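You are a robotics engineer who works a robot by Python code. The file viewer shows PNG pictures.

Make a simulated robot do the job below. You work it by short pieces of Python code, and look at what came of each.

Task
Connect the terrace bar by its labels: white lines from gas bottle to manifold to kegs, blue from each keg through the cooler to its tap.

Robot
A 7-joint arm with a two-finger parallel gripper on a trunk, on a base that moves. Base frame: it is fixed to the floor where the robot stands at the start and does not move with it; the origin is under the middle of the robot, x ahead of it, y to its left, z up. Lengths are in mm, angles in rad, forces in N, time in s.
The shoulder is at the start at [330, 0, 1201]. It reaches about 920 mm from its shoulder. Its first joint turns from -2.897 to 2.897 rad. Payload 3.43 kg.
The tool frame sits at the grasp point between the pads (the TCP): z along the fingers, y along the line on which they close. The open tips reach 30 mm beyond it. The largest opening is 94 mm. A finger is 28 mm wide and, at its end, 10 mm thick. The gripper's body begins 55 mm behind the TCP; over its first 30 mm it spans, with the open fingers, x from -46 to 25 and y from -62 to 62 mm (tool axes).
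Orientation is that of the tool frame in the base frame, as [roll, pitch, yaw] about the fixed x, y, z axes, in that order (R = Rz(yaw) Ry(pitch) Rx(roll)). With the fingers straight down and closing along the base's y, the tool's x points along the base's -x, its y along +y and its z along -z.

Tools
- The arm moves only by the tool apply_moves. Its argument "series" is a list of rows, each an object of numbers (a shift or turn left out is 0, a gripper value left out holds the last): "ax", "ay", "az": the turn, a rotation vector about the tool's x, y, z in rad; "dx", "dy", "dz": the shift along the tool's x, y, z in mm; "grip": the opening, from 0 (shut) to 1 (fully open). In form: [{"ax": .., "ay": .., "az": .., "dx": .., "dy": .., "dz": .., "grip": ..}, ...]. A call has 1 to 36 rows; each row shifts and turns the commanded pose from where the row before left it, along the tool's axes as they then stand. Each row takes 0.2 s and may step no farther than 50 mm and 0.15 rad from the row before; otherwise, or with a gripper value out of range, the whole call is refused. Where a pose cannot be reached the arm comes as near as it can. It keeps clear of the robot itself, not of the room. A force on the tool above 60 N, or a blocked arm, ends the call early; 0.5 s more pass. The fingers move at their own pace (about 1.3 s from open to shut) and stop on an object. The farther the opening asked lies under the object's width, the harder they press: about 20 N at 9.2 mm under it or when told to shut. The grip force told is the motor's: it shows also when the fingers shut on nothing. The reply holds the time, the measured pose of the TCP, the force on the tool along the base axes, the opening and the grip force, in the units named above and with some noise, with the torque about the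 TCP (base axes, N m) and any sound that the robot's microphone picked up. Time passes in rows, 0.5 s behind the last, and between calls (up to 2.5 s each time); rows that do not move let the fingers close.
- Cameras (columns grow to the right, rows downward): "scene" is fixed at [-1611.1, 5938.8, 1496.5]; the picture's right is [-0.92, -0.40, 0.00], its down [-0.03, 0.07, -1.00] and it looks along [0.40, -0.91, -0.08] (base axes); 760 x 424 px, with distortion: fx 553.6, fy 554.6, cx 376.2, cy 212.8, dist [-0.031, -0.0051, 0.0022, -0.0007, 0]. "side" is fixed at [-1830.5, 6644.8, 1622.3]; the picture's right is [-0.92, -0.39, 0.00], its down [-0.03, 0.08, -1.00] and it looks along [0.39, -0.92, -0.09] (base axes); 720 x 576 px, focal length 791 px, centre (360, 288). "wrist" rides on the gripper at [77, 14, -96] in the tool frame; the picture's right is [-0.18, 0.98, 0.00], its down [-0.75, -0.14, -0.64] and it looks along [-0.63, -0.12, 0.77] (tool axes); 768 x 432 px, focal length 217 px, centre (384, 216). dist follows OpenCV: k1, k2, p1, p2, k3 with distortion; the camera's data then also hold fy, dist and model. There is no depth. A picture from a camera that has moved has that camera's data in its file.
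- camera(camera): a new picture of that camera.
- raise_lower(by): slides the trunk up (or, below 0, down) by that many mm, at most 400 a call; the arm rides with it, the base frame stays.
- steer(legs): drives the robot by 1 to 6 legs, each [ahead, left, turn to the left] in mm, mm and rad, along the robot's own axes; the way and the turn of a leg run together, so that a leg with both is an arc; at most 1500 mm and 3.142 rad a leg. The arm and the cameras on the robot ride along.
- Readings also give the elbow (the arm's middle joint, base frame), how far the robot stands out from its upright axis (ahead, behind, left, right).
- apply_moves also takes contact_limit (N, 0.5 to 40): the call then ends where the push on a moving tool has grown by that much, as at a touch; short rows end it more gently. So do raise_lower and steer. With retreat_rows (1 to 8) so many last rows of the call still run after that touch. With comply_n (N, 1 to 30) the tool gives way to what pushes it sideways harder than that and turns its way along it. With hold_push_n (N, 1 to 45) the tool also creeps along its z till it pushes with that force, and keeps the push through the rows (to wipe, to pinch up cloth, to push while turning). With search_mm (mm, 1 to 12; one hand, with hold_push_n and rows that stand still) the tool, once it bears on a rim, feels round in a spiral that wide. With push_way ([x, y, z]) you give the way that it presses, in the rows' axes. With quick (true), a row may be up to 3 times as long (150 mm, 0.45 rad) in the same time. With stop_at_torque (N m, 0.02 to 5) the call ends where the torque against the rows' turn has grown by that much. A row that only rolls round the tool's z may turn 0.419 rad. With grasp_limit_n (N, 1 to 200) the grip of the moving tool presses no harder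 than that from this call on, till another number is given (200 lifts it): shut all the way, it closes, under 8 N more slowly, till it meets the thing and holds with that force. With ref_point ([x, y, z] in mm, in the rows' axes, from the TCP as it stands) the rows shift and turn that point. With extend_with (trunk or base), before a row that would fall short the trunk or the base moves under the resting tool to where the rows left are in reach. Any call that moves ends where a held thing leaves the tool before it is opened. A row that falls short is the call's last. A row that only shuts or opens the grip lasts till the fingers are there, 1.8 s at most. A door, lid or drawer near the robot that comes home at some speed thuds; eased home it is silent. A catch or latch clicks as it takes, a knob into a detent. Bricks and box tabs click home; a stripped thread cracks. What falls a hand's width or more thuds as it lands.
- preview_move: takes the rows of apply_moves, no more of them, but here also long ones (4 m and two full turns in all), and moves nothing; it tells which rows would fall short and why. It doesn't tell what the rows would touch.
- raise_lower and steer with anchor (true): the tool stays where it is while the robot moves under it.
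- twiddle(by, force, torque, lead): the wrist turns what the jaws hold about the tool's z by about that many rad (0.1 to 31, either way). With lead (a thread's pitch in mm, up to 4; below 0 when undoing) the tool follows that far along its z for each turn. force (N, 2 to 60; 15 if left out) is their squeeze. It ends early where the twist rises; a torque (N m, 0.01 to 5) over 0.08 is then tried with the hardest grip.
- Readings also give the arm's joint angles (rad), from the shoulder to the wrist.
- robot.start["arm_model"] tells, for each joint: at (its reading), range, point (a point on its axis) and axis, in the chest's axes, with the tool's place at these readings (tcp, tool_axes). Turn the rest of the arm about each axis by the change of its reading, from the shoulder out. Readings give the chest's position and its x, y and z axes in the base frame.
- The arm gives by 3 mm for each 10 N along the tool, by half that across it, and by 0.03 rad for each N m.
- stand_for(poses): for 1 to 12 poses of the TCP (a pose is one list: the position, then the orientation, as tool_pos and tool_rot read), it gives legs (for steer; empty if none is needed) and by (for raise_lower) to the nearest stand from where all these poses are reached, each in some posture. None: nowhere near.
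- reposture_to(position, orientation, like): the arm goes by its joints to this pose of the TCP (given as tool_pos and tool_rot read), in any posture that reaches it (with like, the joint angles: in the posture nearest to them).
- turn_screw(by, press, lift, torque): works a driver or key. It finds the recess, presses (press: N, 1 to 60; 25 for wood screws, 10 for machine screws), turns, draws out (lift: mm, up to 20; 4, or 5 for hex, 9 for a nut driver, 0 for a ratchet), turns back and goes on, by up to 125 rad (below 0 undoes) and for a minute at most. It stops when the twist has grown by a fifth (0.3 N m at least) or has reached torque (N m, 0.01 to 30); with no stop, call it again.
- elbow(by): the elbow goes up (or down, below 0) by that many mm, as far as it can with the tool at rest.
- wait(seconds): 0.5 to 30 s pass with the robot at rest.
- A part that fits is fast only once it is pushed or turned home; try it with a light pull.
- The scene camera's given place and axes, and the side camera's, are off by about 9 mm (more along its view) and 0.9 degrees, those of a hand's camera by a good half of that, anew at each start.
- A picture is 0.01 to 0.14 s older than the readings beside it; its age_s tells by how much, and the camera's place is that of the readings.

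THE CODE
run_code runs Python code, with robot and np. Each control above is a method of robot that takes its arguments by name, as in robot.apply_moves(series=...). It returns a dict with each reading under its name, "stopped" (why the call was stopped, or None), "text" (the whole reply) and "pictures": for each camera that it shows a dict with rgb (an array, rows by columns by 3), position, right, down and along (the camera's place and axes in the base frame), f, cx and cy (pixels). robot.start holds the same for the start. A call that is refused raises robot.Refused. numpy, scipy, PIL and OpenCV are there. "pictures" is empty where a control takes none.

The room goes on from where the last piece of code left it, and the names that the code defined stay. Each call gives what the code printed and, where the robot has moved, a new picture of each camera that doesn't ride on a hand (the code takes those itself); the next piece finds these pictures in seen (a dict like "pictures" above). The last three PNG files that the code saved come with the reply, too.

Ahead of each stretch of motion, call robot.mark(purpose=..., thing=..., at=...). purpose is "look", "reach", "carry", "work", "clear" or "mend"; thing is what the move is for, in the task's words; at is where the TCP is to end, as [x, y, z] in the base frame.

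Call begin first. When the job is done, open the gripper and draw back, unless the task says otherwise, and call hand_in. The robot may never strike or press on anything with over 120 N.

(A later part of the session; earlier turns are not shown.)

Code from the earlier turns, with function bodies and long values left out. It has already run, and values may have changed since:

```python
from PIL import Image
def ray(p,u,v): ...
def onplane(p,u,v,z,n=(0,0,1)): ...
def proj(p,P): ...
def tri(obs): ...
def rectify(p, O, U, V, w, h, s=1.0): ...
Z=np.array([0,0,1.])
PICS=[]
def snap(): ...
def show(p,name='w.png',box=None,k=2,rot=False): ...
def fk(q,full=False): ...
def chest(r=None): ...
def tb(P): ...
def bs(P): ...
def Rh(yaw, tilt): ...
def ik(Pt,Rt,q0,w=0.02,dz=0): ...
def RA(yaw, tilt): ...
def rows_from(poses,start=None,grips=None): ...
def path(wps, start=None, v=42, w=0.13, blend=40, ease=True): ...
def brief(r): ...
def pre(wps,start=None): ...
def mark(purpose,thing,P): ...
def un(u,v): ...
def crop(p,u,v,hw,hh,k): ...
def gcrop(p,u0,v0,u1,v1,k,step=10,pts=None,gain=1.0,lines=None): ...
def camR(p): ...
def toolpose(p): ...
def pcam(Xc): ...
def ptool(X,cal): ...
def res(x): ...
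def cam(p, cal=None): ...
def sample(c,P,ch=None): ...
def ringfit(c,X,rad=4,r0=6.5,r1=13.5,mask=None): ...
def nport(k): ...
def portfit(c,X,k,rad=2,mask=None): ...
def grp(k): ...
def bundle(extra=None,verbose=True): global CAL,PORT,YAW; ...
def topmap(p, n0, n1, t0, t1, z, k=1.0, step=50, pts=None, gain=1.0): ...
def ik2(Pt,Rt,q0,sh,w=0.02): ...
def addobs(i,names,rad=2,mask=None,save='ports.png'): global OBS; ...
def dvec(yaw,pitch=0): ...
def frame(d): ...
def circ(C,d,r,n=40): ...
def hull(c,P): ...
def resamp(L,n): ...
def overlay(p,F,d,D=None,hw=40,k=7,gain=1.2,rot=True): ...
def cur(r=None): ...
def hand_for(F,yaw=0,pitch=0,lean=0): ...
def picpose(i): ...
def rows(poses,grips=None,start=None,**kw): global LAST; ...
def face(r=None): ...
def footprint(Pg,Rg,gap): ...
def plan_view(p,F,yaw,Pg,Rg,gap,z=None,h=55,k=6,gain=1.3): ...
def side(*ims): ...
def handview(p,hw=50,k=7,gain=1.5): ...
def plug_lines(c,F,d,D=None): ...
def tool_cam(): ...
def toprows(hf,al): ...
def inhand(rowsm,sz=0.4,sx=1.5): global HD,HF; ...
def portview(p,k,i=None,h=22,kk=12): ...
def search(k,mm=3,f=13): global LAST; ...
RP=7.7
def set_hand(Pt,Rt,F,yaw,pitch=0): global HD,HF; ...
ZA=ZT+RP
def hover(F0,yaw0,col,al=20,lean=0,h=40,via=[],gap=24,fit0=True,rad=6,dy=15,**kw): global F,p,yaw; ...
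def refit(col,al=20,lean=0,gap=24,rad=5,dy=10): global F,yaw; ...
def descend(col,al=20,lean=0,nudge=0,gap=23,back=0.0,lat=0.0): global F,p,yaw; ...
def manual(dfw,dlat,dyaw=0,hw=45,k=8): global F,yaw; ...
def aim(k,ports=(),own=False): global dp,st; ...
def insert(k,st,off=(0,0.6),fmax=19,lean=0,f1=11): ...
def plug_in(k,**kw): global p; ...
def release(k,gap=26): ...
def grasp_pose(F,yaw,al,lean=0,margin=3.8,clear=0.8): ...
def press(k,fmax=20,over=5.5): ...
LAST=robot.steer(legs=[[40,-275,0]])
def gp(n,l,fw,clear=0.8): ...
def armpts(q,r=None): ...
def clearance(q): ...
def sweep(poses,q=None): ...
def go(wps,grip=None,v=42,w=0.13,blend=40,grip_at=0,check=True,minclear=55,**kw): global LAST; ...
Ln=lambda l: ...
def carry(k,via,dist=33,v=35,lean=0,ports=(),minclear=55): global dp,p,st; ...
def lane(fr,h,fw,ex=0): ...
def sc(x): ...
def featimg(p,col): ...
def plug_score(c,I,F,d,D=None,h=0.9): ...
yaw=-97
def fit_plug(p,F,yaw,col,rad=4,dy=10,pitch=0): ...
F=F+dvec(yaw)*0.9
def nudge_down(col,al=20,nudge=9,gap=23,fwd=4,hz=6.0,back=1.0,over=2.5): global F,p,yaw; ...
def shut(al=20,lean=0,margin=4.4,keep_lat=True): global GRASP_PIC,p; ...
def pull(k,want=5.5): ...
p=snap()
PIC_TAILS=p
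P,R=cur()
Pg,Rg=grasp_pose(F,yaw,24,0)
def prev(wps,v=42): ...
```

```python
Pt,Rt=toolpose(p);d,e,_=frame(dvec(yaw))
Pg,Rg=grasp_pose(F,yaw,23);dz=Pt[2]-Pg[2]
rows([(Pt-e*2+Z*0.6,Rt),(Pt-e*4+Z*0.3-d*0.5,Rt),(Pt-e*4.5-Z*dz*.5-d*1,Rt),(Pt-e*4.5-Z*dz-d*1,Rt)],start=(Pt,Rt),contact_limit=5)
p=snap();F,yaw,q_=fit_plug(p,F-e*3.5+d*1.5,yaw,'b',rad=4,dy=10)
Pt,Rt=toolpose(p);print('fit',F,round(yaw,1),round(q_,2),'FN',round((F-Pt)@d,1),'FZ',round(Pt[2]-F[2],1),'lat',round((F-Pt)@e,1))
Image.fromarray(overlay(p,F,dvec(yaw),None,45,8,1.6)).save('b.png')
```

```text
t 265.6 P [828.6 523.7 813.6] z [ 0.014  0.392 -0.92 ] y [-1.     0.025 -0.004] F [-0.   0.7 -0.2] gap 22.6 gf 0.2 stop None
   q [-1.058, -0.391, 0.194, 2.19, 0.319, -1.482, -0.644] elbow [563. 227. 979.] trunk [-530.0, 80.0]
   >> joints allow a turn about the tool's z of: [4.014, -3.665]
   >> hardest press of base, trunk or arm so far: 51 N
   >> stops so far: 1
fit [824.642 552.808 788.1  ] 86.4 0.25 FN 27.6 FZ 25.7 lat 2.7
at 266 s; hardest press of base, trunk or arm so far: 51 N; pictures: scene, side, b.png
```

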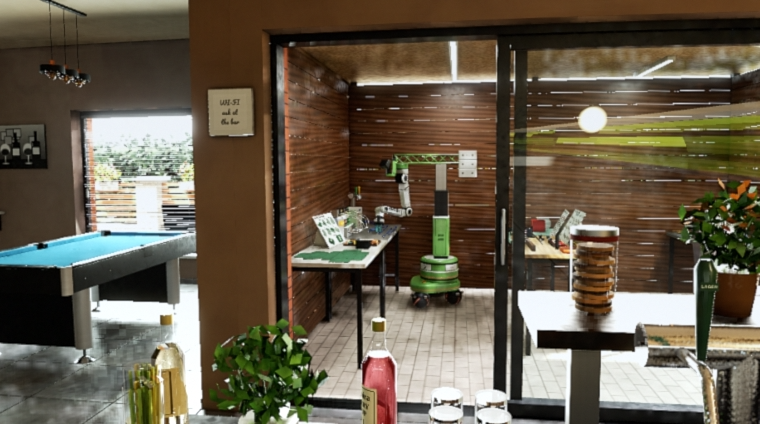

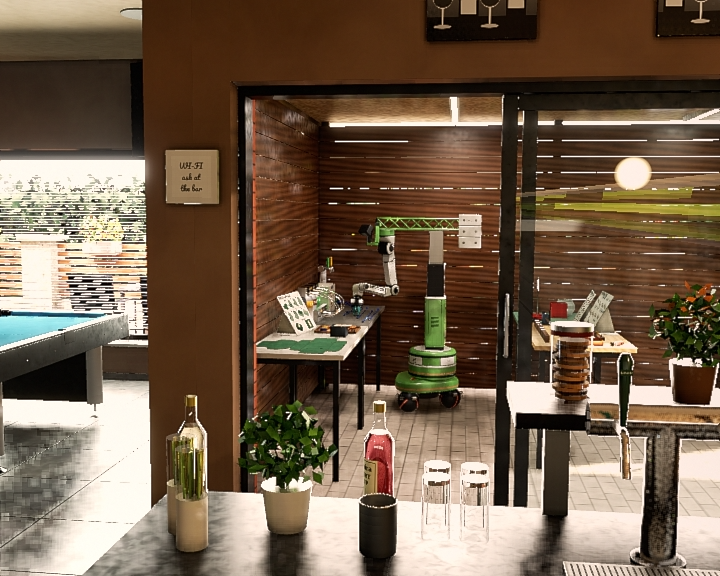

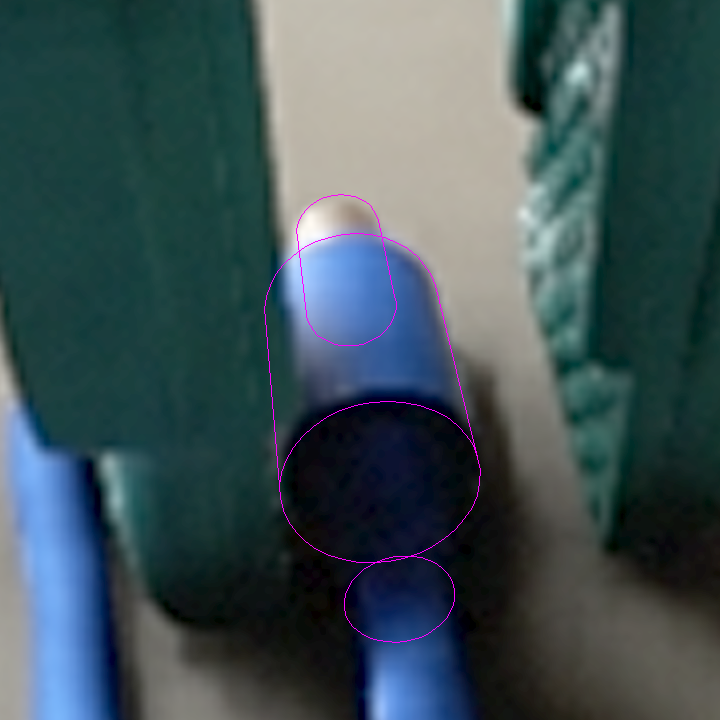

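```python
shut(al=23,margin=4.1)
```

```text
shift [-0.081 -1.274 -0.   ]
t 266.5 P [828.8 522.5 812.9] z [ 0.014  0.392 -0.92 ] y [-1.     0.025 -0.004] F [ 0.1 -0.1  0. ] gap 13.9 gf 20.0 stop None
   q [-1.056, -0.393, 0.195, 2.19, 0.321, -1.482, -0.646] elbow [563. 227. 979.] trunk [-530.0, 80.0]
   >> joints allow a turn about the tool's z of: [4.014, -3.665]
   >> hardest press of base, trunk or arm so far: 51 N
   >> stops so far: 1
hand [-16.525  -0.3    34.947] alpha 22.9 FN 28.8 margin 4.3 FZ 25.7
model rows [200.514 180.978 162.974]
at 267 s; hardest press of base, trunk or arm so far: 51 N; pictures: scene, side, a.png
```

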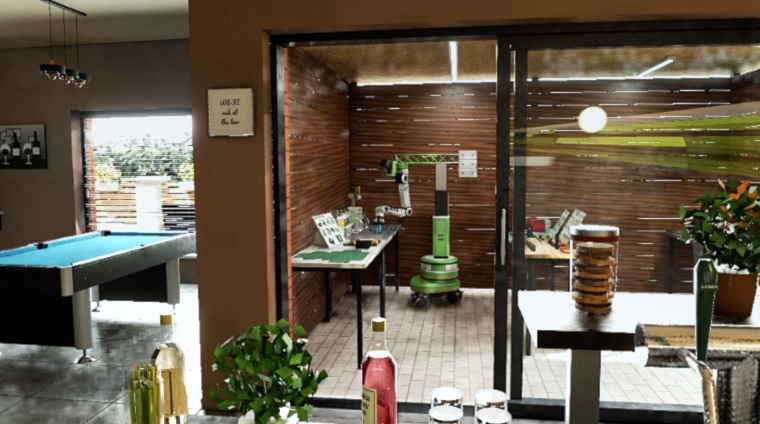

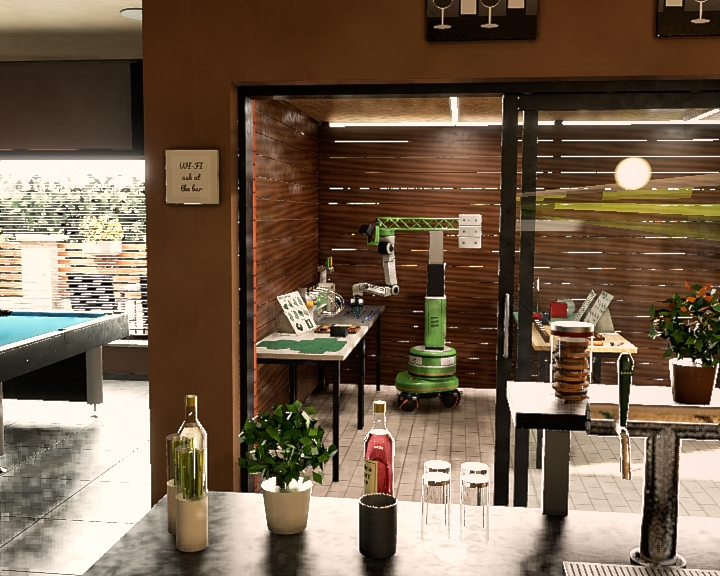

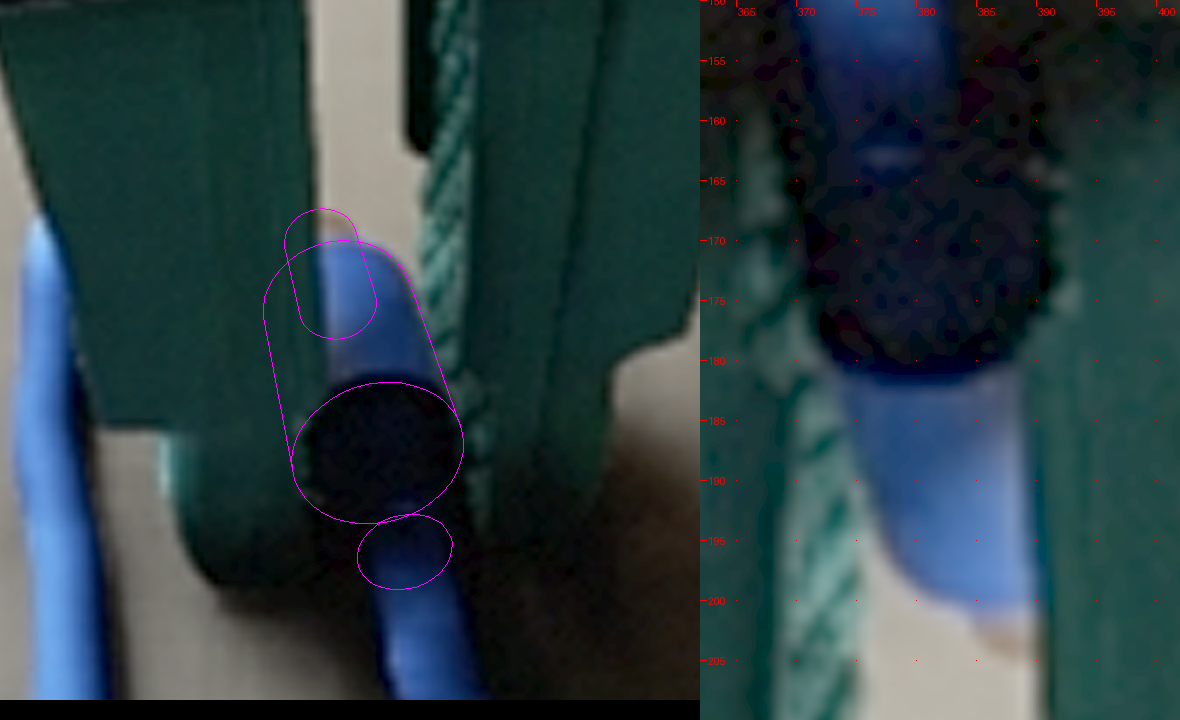

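```python
inhand([201.2,181.8,163.4],sz=0.7);HF[1]=0.1
via=[hand_for([850,530,850],yaw=82),hand_for([925,370,875],yaw=50),hand_for([985,200,855],yaw=15),hand_for([1015,145,834],yaw=2)]
carry('cout_C',via,ports=['cout_L','cout_S'],minclear=55)
```

```text
fwd,up,nose down [ 0.472  0.32  -0.415] res [-0.    -0.229  0.166]
alpha 22.5 FN 29.1 margin 4.7
home clearance (np.float64(77.2), 'wc-j7', 'cooler')
clearance (np.float64(113.2), 'wc-j7', 'cooler')
t 270.2 P [1012.1  137.6  856. ] z [ 0.384  0.004 -0.923] y [-0.006  1.     0.001] F [ 0.1  0.2 -0.3] gap 13.8 gf 20.2 stop None
   q [-0.548, 0.035, 0.918, 1.936, 0.12, -1.592, -0.363] elbow [658. 317. 966.] trunk [-530.0, 80.0]
   >> joints allow a turn about the tool's z of: [5.236, -2.618]
   >> hardest press of base, trunk or arm so far: 51 N
   >> stops so far: 1
   clear now (np.float64(116.2), 'wc-j7', 'cooler')
cout_L [ 1.48 -0.31] 3622 
cout_S [ 1.54 -0.26] 4467 
cout_C [1074.572  137.787  829.637] face-port [-33.898   0.144  -0.015] dir [ 1.     0.005 -0.003] dp [ 0.294 -0.955  0.089  0.    -0.     0.   ]
model rows [201.202 181.569 163.559]
at 271 s; hardest press of base, trunk or arm so far: 51 N; pictures: scene, side, w.png, a.png
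```

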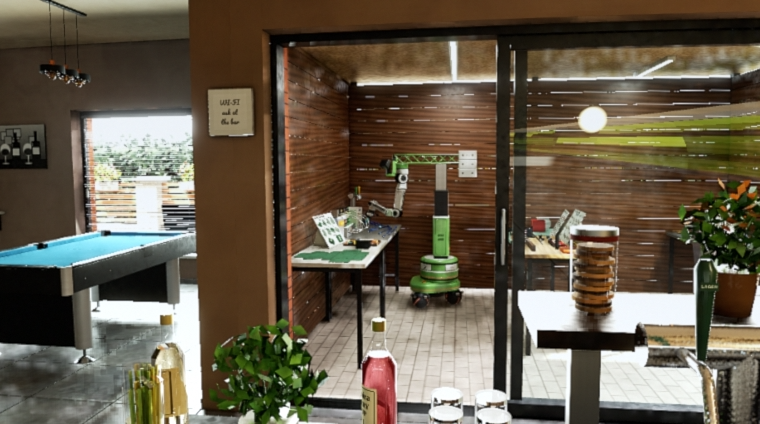

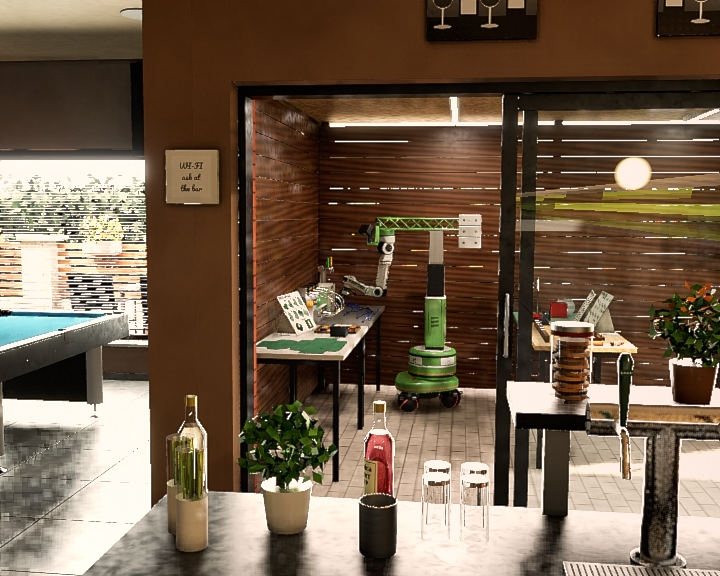

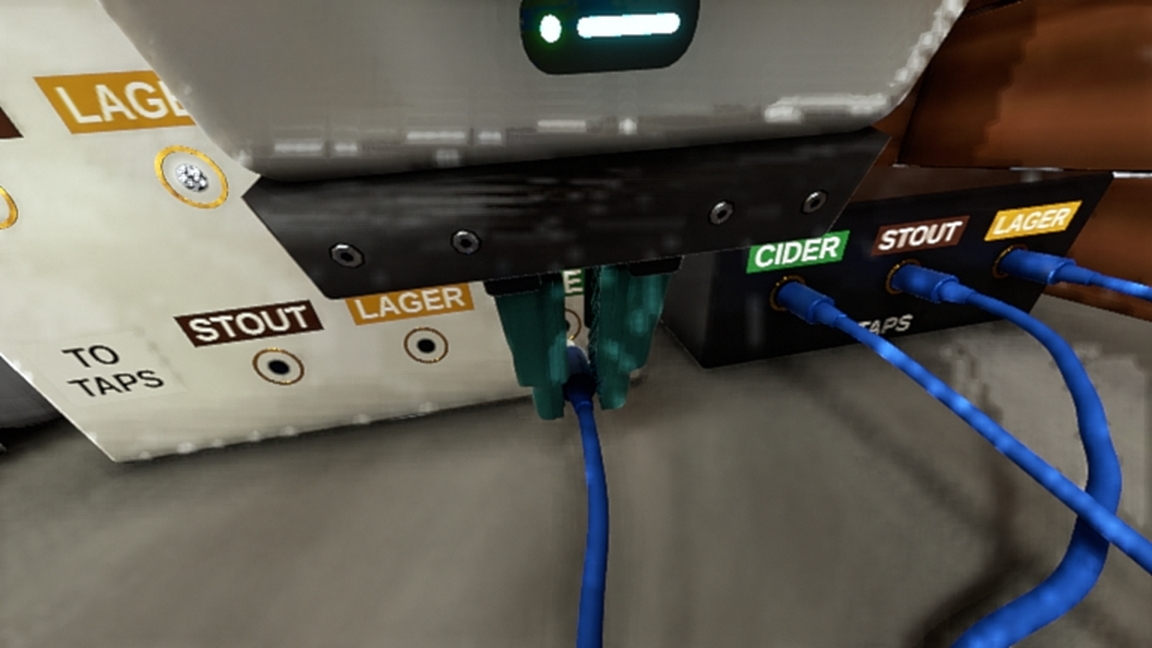

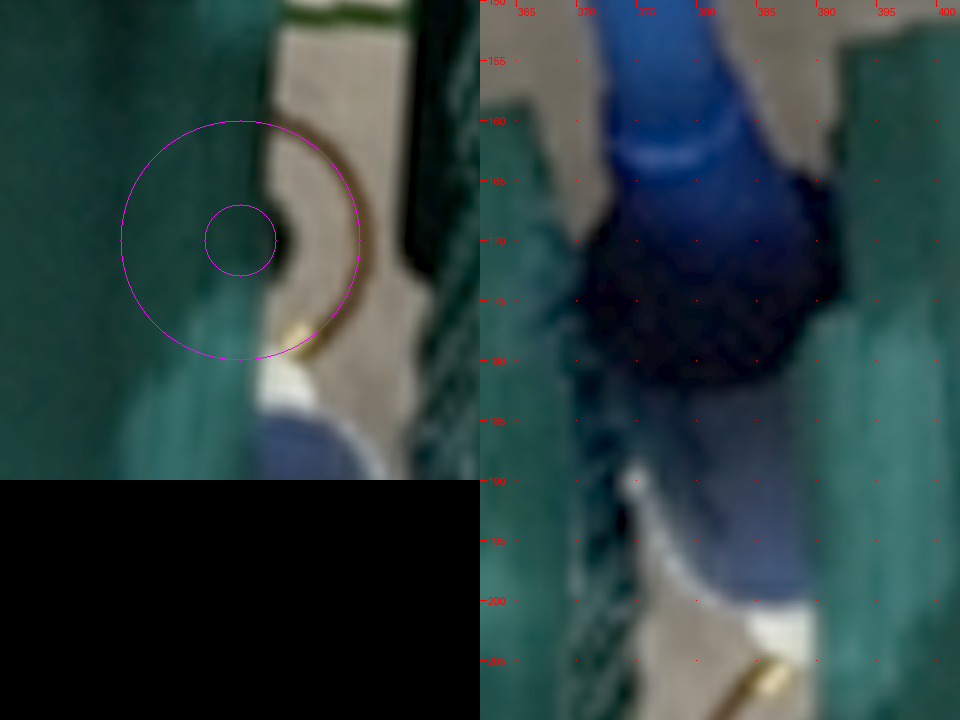

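```python
inhand([200.8,182.0,163.2],sz=0.7);HF[1]=0.1
plug_in('cout_C',off=(-0.2,0.5))
```

```text
fwd,up,nose down [-0.532  0.061  0.532] res [ 0.146 -0.488  0.336]
alpha 23.1 FN 28.8 margin 4.2
t 273.7 P [1039.1  136.4  856.3] z [ 0.385  0.003 -0.923] y [-0.001  1.     0.003] F [-1.7  2.   1.1] gap 13.8 gf 20.1 stop stopped in row 12: the force on the tool changed by as much as was asked; the commanded pose now lies on the row's line, as far along as the tool got
   q [-0.49, 0.157, 0.909, 1.847, 0.047, -1.585, -0.436] elbow [698. 337. 970.] trunk [-530.0, 80.0]
   >> joints allow a turn about the tool's z of: [5.061, -2.618]
   >> hardest press of base, trunk or arm so far: 51 N
   >> stops so far: 1
   >> stopped in row 12: the force on the tool changed by as much as was asked; the commanded pose now lies on the row's line, as far along as the tool got
stage 1: face [-6.9 -1.1  1.1]
t 276.5 P [1046.2  137.7  855.8] z [ 0.381  0.003 -0.925] y [-0.001  1.     0.003] F [-1.3  1.2 -0.5] gap 13.8 gf 20.2 stop stopped in row 10: the force on the tool changed by as much as was asked; the commanded pose now lies on the row's line, as far along as the tool got
   q [-0.475, 0.178, 0.901, 1.827, 0.03, -1.585, -0.445] elbow [705. 338. 975.] trunk [-530.0, 80.0]
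   >> joints allow a turn about the tool's z of: [5.061, -2.618]
   >> heard: snap
   >> hardest press of base, trunk or arm so far: 51 N
   >> stops so far: 1
   >> stopped in row 10: the force on the tool changed by as much as was asked; the commanded pose now lies on the row's line, as far along as the tool got
stage 2: face [0.1 0.1 0.5]
t 277.3 P [1043.6  137.6  854.8] z [ 0.394  0.001 -0.919] y [0.003 1.    0.002] F [ 2.7  0.6 -1.4] gap 13.8 gf 19.8 stop None
   q [-0.487, 0.161, 0.902, 1.836, 0.044, -1.567, -0.429] elbow [700. 337. 974.] trunk [-530.0, 80.0]
   >> mean force: [3.7, 1.26, -1.0]
   >> joints allow a turn about the tool's z of: [5.061, -2.618]
   >> hardest press of base, trunk or arm so far: 51 N
   >> stops so far: 1
pull 3.9 face [-2.1 -0.2 -0.1]
OK [-1.772 -0.101 -0.439]
at 277 s; hardest press of base, trunk or arm so far: 51 N; pictures: scene, side, b.png
```

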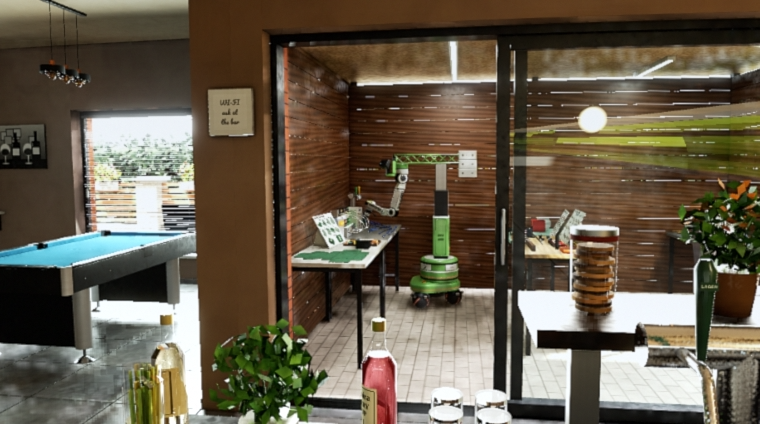

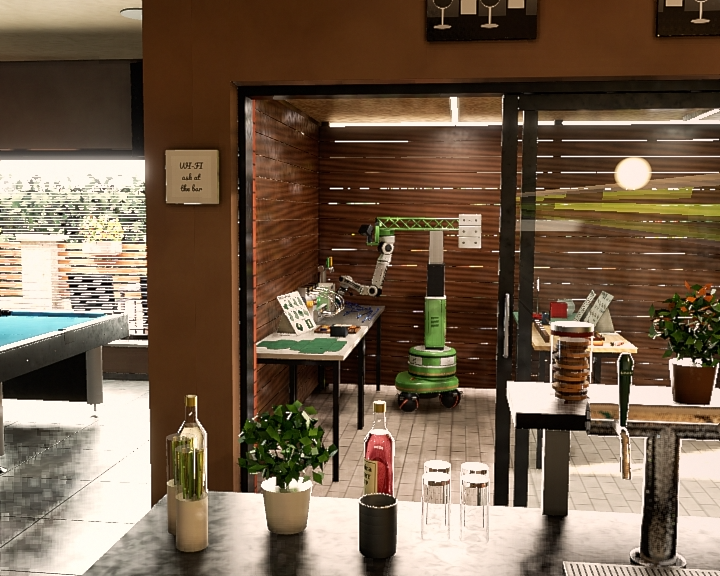

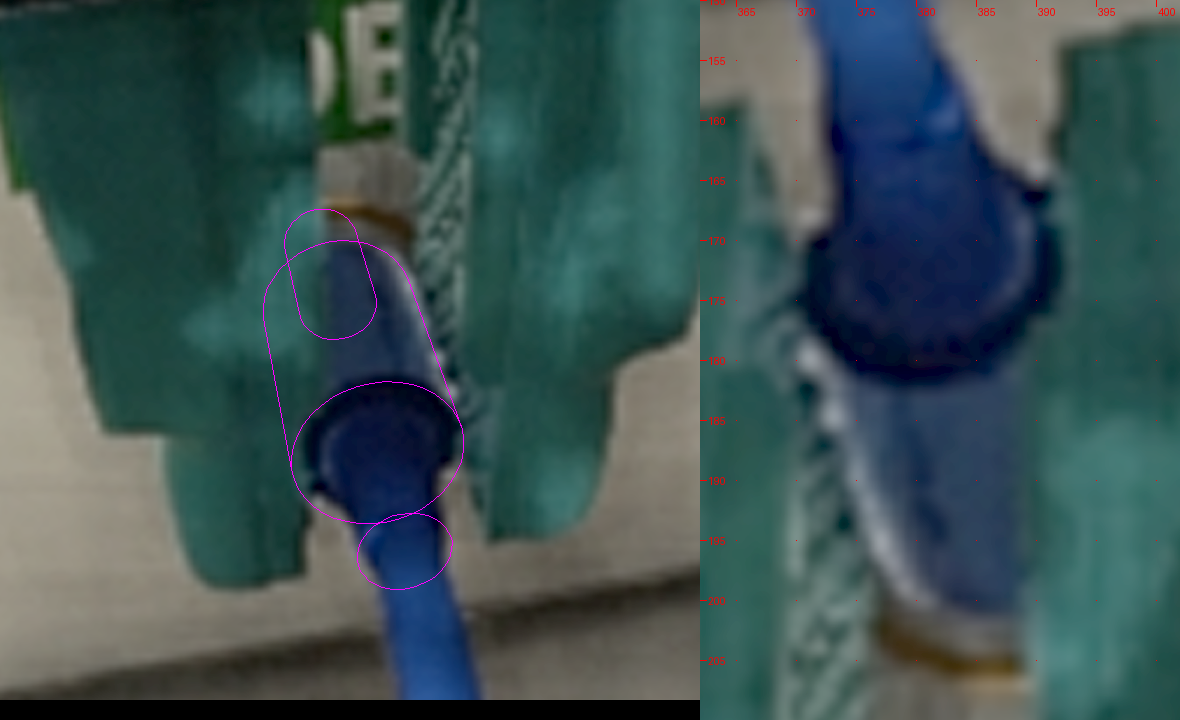

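```python
c=cam(p)
for out in [0,1,2,3]:
    print(out,'plug top',proj(c,PORT['cout_C']+[-out,0,RP])[0],'ring top',proj(c,PORT['cout_C']+[0,0,10.3])[0])
# all earlier pictures taken right after a pull
L=[]
for i,q in enumerate(PICS):
    Pt,Rt=toolpose(q)
    for k,v in PORT.items():
        dd=v-Pt
        if 20<dd[0]<34 and abs(dd[1])<4 and -32<dd[2]<-20: L.append((i,k))
print(L)
ims=[gcrop(PICS[i],370,190,396,214,10,5,gain=2.2) for i,k in L]
while len(ims)%6: ims.append(ims[0]*0)
Image.fromarray(np.vstack([np.hstack(ims[i:i+6]) for i in range(0,len(ims),6)])).save('a.png')
```

```text
0 plug top [388.857 203.177] ring top [389.2   206.379]
1 plug top [388.653 202.488] ring top [389.2   206.379]
2 plug top [388.445 201.79 ] ring top [389.2   206.379]
3 plug top [388.235 201.084] ring top [389.2   206.379]
[(9, 'm_in'), (10, 'm_in'), (18, 'bottle'), (26, 'm_L'), (33, 'kL_gas'), (34, 'kL_gas'), (40, 'm_S'), (47, 'kS_gas'), (56, 'm_C'), (62, 'kC_gas'), (68, 't_L'), (74, 't_S'), (79, 't_C'), (86, 'cout_C')]
at 277 s; hardest press of base, trunk or arm so far: 51 N; pictures: a.png
```

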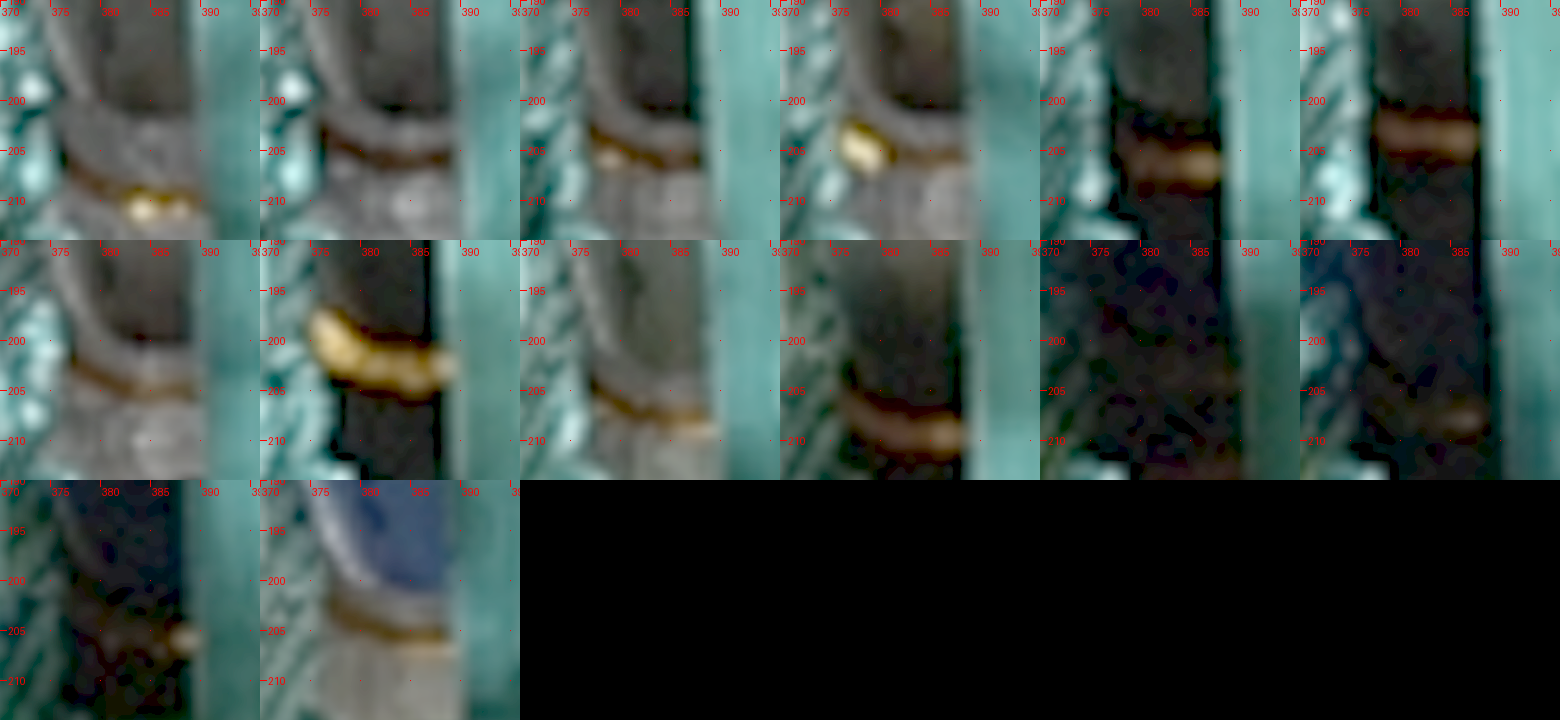

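```python
f0=face()[0];f=pull('cout_C',7.0);print('moved',face()[0]-f0)
if f>4.8 and face()[0]-f0>-0.9:
    release('cout_C');P,R=cur()
    Ff,yf,q_=fit_plug(PIC_TAILS,np.array([950,345,ZA]),60,'b',rad=6,dy=15);print(Ff,yf,q_)
    mark('reach','free end of the LAGER tap line',grasp_pose(Ff,yf,23)[0])
    hover(Ff[:2],yf,'b',al=23,gap=23,h=50,fit0=False,minclear=55,via=[(P+[-25,0,50],R),(np.array([960,230,900]),RA(35,23))])
    Image.fromarray(topmap(p,780,1080,230,560,ZA,k=3,gain=1.3)).save('b.png')
```

```text
t 278.2 P [1043.4  137.6  854.6] z [ 0.402 -0.003 -0.916] y [ 0.006  1.    -0.001] F [ 7.3 -0.5 -1.1] gap 13.8 gf 19.8 stop None
   q [-0.49, 0.154, 0.902, 1.841, 0.051, -1.56, -0.426] elbow [697. 337. 972.] trunk [-530.0, 80.0]
   >> mean force: [8.69, 1.65, -1.04]
   >> joints allow a turn about the tool's z of: [5.061, -2.618]
   >> hardest press of base, trunk or arm so far: 51 N
   >> stops so far: 1
pull 8.8 face [-2.  -0.2 -0. ]
moved 0.03276752621059131
t 279.3 P [1041.1  136.5  854. ] z [ 0.391 -0.002 -0.92 ] y [ 0.005  1.    -0.001] F [-0.7 -0.3  0.4] gap 25.9 gf 0.0 stop None
   q [-0.485, 0.159, 0.901, 1.834, 0.044, -1.566, -0.429] elbow [696. 336. 971.] trunk [-530.0, 80.0]
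   >> joints allow a turn about the tool's z of: [5.061, -2.618]
   >> hardest press of base, trunk or arm so far: 51 N
   >> stops so far: 1
[948.605 343.154 788.1  ] 60.538193272589666 0.5479549765586853
clearance (np.float64(89.9), 'wc-j7', 'cooler')
t 282.2 P [935.7 319.6 864.3] z [ 0.192  0.336 -0.922] y [-0.871  0.492 -0.002] F [ 0.9 -0.   0.1] gap 22.7 gf 0.0 stop None
   q [-0.73, -0.302, 0.623, 2.239, 0.492, -1.71, -0.778] elbow [565. 253. 974.] trunk [-530.0, 80.0]
   >> joints allow a turn about the tool's z of: [4.014, -2.967]
   >> hardest press of base, trunk or arm so far: 51 N
   >> stops so far: 1
   clear now (np.float64(163.9), 'wc-j7', 'cooler')
fit [945.46  342.576 788.1  ] 61.2 0.5
at 282 s; hardest press of base, trunk or arm so far: 51 N; pictures: scene, side, w.png, a.png, b.png
```

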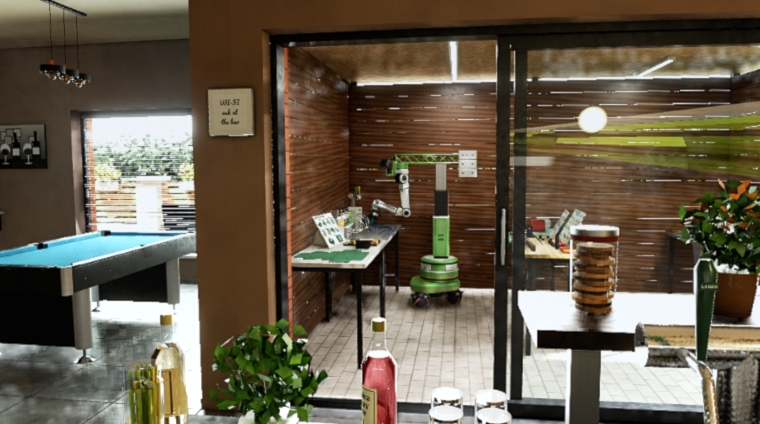

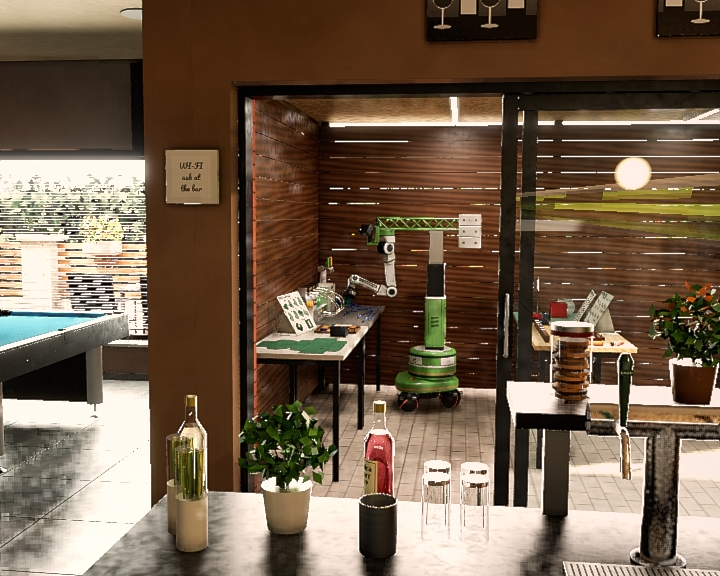

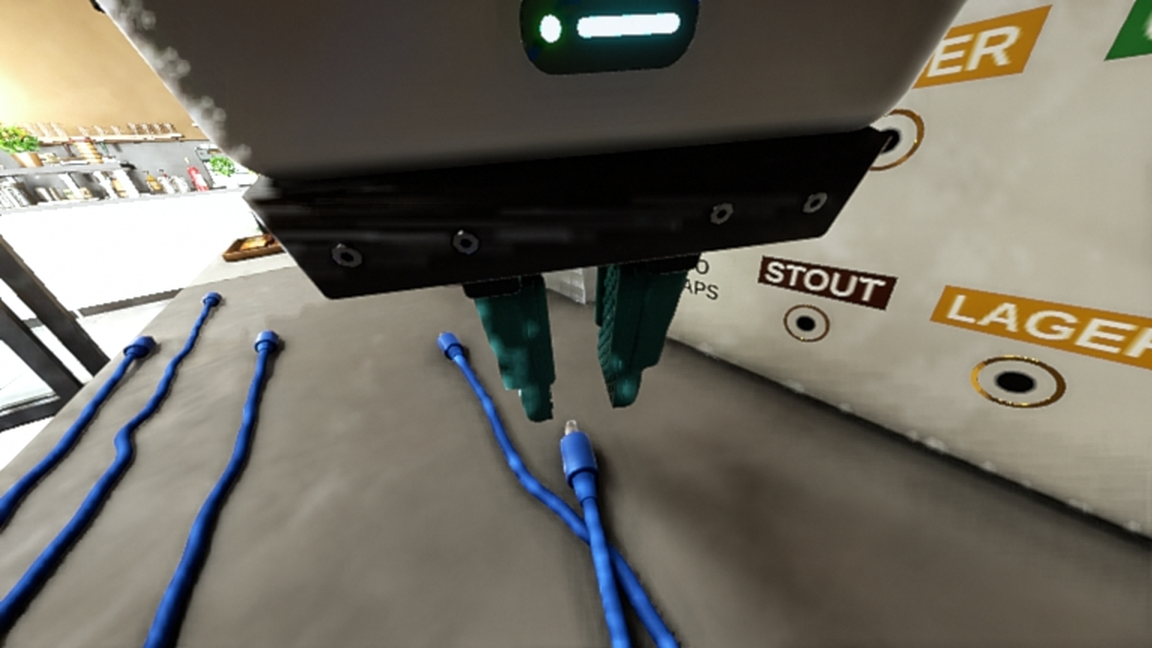

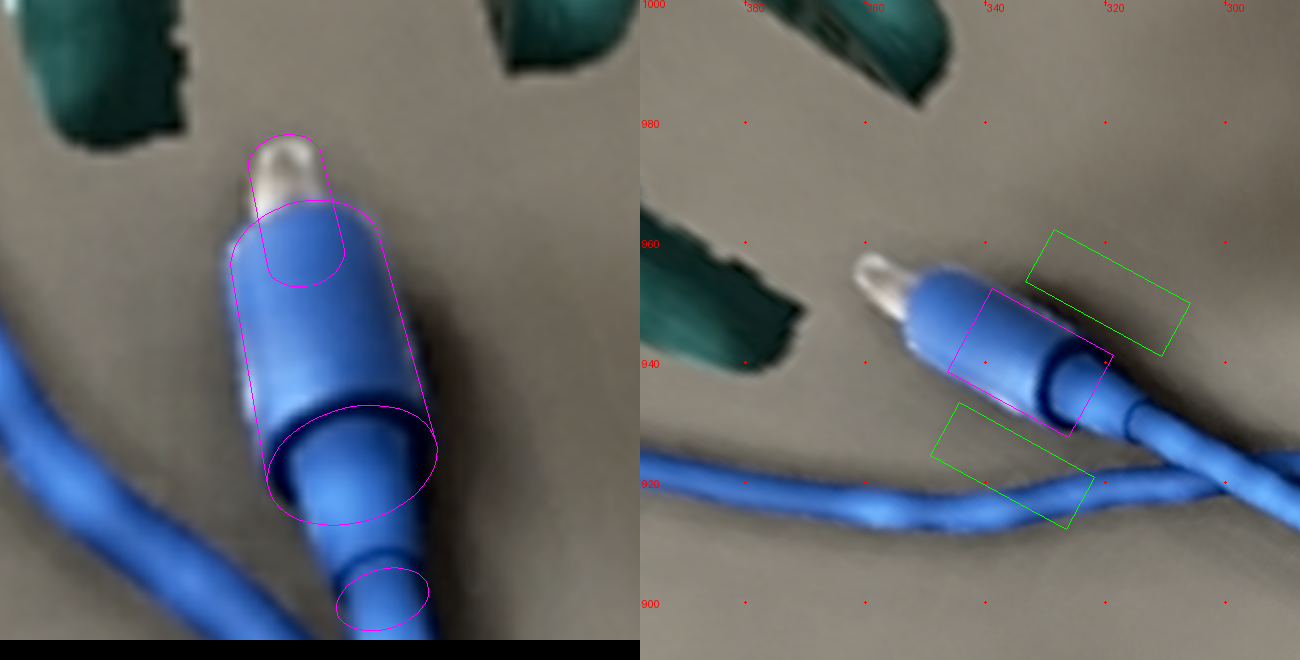

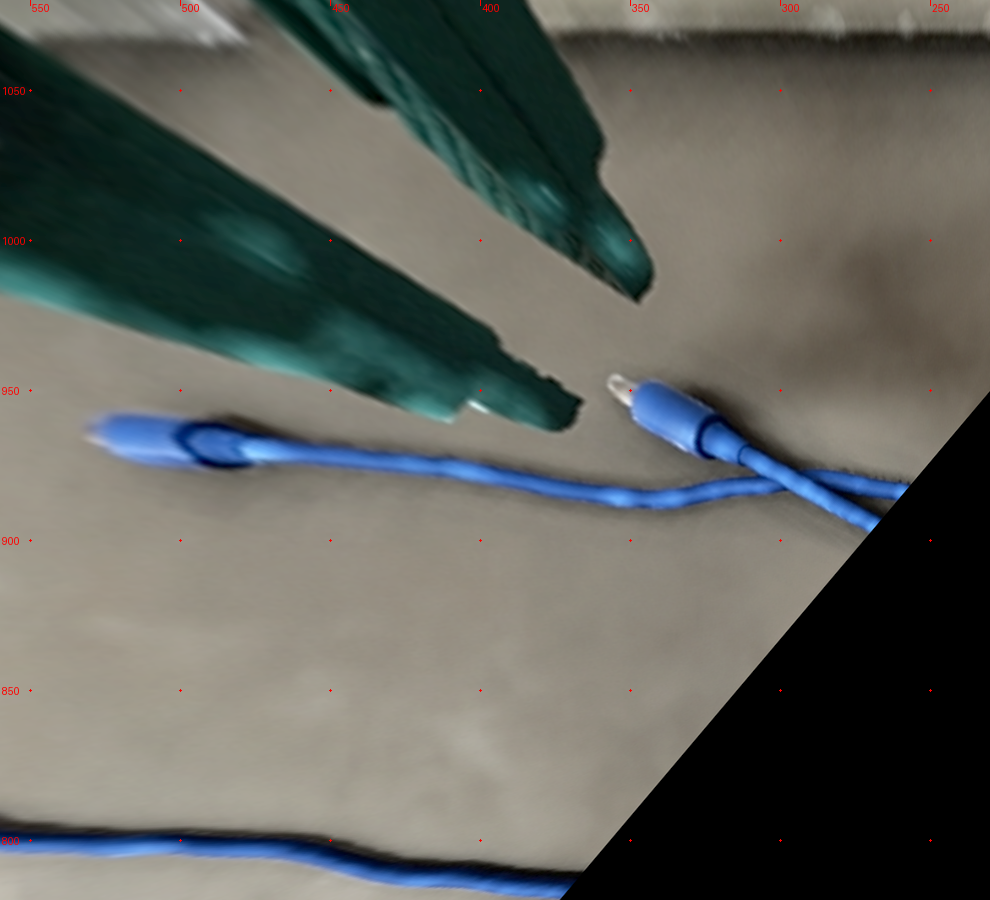

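```python
nudge_down('b',al=23,nudge=-12.5,over=2.0,hz=6.5)
```

```text
Traceback (most recent call last):
  File "code116", line 1, in <module>
    nudge_down('b',al=23,nudge=-12.5,over=2.0,hz=6.5)
    ~~~~~~~~~~^^^^^^^^^^^^^^^^^^^^^^^^^^^^^^^^^^^^^^^
  File "code95", line 8, in nudge_down
    rows(ps,start=st,contact_limit=4.5)
    ~~~~^^^^^^^^^^^^^^^^^^^^^^^^^^^^^^^
  File "code24", line 4, in rows
    LAST=robot.apply_moves(series=rows_from(poses,start=start,grips=grips),**kw);brief(LAST);return LAST
Refused: row 1 steps farther than a row can; nothing moved
at 282 s; hardest press of base, trunk or arm so far: 51 N; pictures: scene, side
```

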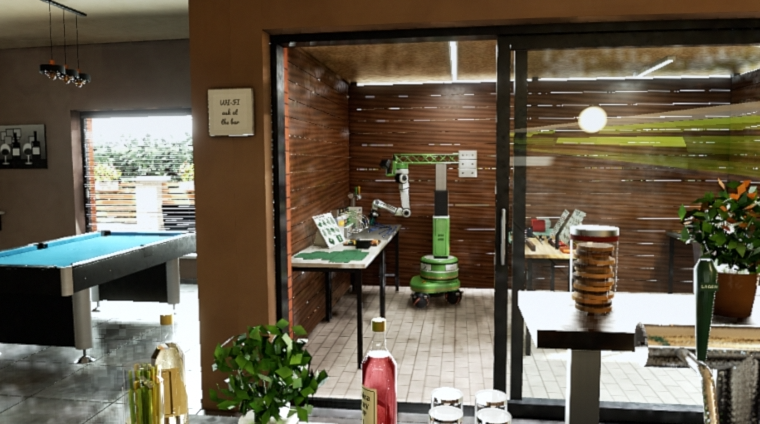

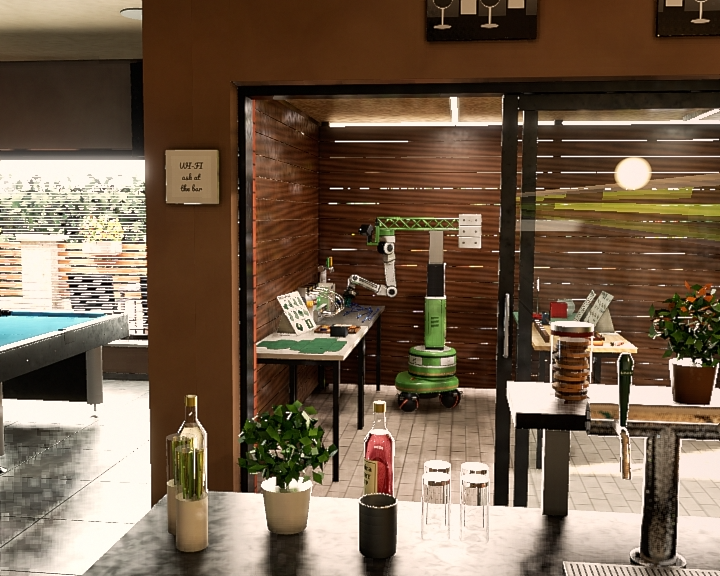

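```python
def nudge_down(col,al=20,nudge=9,gap=23,fwd=4,hz=6.0,back=1.0,over=2.5):
    global F,yaw,p
    st=toolpose(p);d,e,_=frame(dvec(yaw));sg=np.sign(nudge);n1=nudge+over*sg
    P1,R1=grasp_pose(F,yaw,12,0);P1=P1+d*fwd
    Pm,Rm=grasp_pose(F,yaw,(12+al)/2,0)
    ps=[(Pm+Z*35+d*fwd/2,Rm)]+[(P1+Z*h+e*s,R1) for h,s in [(23,0),(14,0),(8.5,0),(hz,.1*n1),(hz,.4*n1),(hz,.7*n1),(hz,n1),(hz,n1)]]
    for h,u in [(hz,.25),(3.5,.6),(1.5,1),(0,1)]:
        P2,R2=grasp_pose(F,yaw,12+(al-12)*u,0);ps.append((P2+Z*h+e*nudge+d*(fwd*(1-u)-back*u),R2))
    rows(ps,start=st,contact_limit=4.5)
    p=snap();F0_=F.copy()
    F,yaw,q_=fit_plug(p,F+e*(n1-sg*(gap/2-RP)),yaw,col,rad=4,dy=15)
    Pt,Rt=toolpose(p);print('fit',F,round(yaw,1),round(q_,2),'moved',np.round([(F-F0_)@d,(F-F0_)@e],1),'FN',round((F-Pt)@d,1),'FZ',round(Pt[2]-F[2],1),'lat',round((F-Pt)@e,1))
    Image.fromarray(overlay(p,F,dvec(yaw),None,45,8,1.6)).save('b.png')
nudge_down('b',al=23,nudge=-12.5,over=2.0,hz=6.5)
```

```text
t 286.5 P [943.6 310.6 816.5] z [ 0.195  0.35  -0.916] y [-0.875  0.484 -0.001] F [ 1.3 -0.7  1.8] gap 22.7 gf 0.0 stop stopped in row 13: the force on the tool changed by as much as was asked; the commanded pose now lies on the row's line, as far along as the tool got
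   q [-0.716, -0.304, 0.625, 2.091, 0.503, -1.574, -0.867] elbow [567. 256. 968.] trunk [-531.0, 79.0]
   >> joints allow a turn about the tool's z of: [4.014, -3.142]
   >> hardest press of base, trunk or arm so far: 51 N
   >> stops so far: 1
   >> stopped in row 13: the force on the tool changed by as much as was asked; the commanded pose now lies on the row's line, as far along as the tool got
fit [956.845 335.152 788.1  ] 55.4 0.25 moved [ -1.  -13.6] FN 27.9 FZ 28.1 lat 0.9
at 287 s; hardest press of base, trunk or arm so far: 51 N; pictures: scene, side, b.png
```

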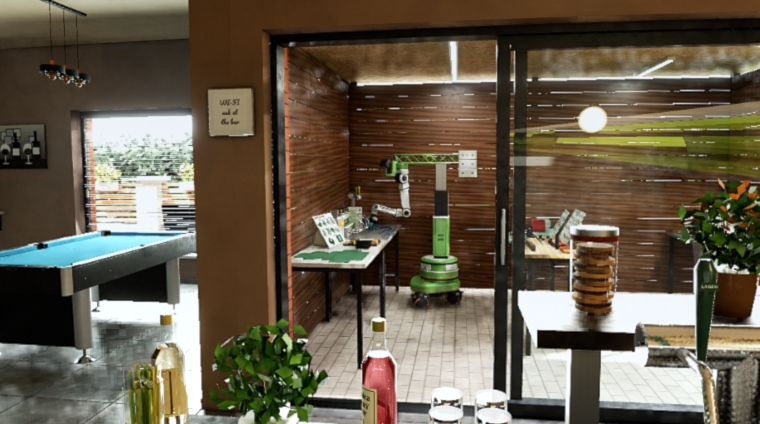

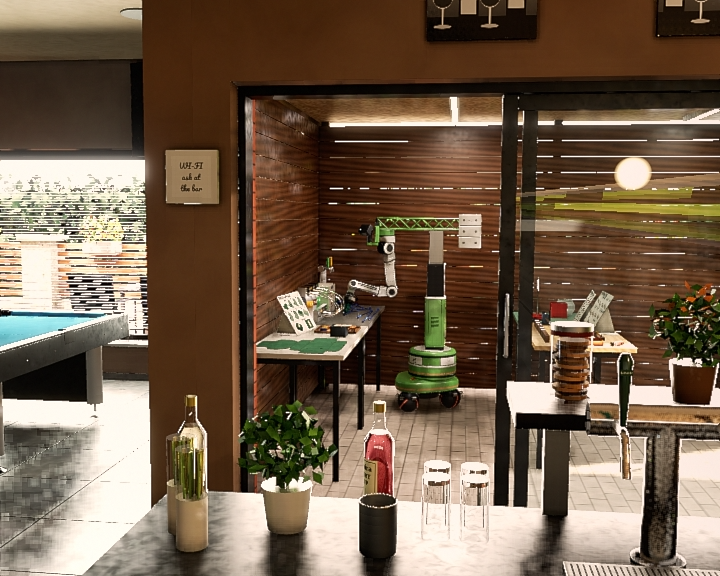

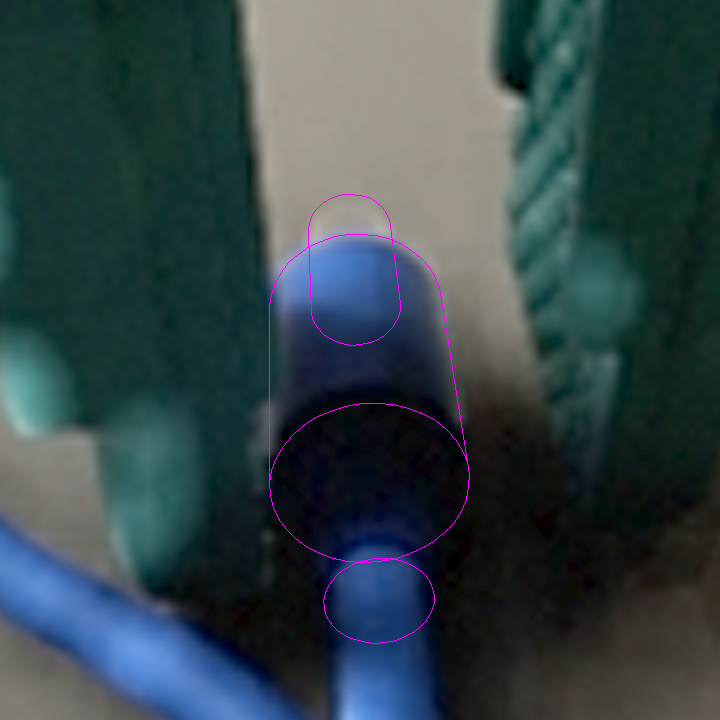

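```python
Pt,Rt=toolpose(p);d,e,_=frame(np.cross(Rt[:,1],Z)/np.linalg.norm(np.cross(Rt[:,1],Z)))
r=rows([(Pt-e*2-Z*0.3,Rt),(Pt-e*3.2-Z*1.2,Rt),(Pt-e*3.2-Z*2.0-d*0.5,Rt)],start=(Pt,Rt),contact_limit=5)
p=snap();F,yaw,q_=fit_plug(p,F-e*1,yaw,'b',rad=3,dy=8)
Pt,Rt=toolpose(p);print('fit',F,round(yaw,1),round(q_,2),'FN',round((F-Pt)@d,1),'FZ',round(Pt[2]-F[2],1),'lat',round((F-Pt)@e,1))
Image.fromarray(overlay(p,F,dvec(yaw),None,45,8,1.6)).save('b.png')
if not r['stopped']: shut(al=23,margin=4.0)
```

```text
t 287.4 P [945.4 308.  814.5] z [ 0.195  0.35  -0.916] y [-0.875  0.484 -0.001] F [ 0.2  0.1 -0.4] gap 22.7 gf 0.1 stop None
   q [-0.717, -0.295, 0.634, 2.079, 0.503, -1.576, -0.878] elbow [567. 257. 974.] trunk [-531.0, 79.0]
   >> joints allow a turn about the tool's z of: [4.014, -2.967]
   >> hardest press of base, trunk or arm so far: 51 N
   >> stops so far: 1
fit [960.763 333.024 788.1  ] 53.3 0.2 FN 28.4 FZ 26.7 lat 0.3
shift [-0. -0. -0.]
t 288.3 P [945.5 308.  814.2] z [ 0.195  0.35  -0.916] y [-0.875  0.484 -0.001] F [-0.7  0.2  0.2] gap 15.0 gf 20.2 stop None
   q [-0.717, -0.295, 0.634, 2.079, 0.503, -1.576, -0.878] elbow [567. 257. 974.] trunk [-531.0, 79.0]
   >> mean force: [-0.13, -0.11, 0.35]
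   >> joints allow a turn about the tool's z of: [4.014, -2.967]
   >> hardest press of base, trunk or arm so far: 51 N
   >> stops so far: 1
hand [-15.406  -0.3    35.818] alpha 23.4 FN 28.4 margin 3.6 FZ 26.7
model rows [198.561 178.976 160.907]
at 288 s; hardest press of base, trunk or arm so far: 51 N; pictures: scene, side, b.png, a.png
```

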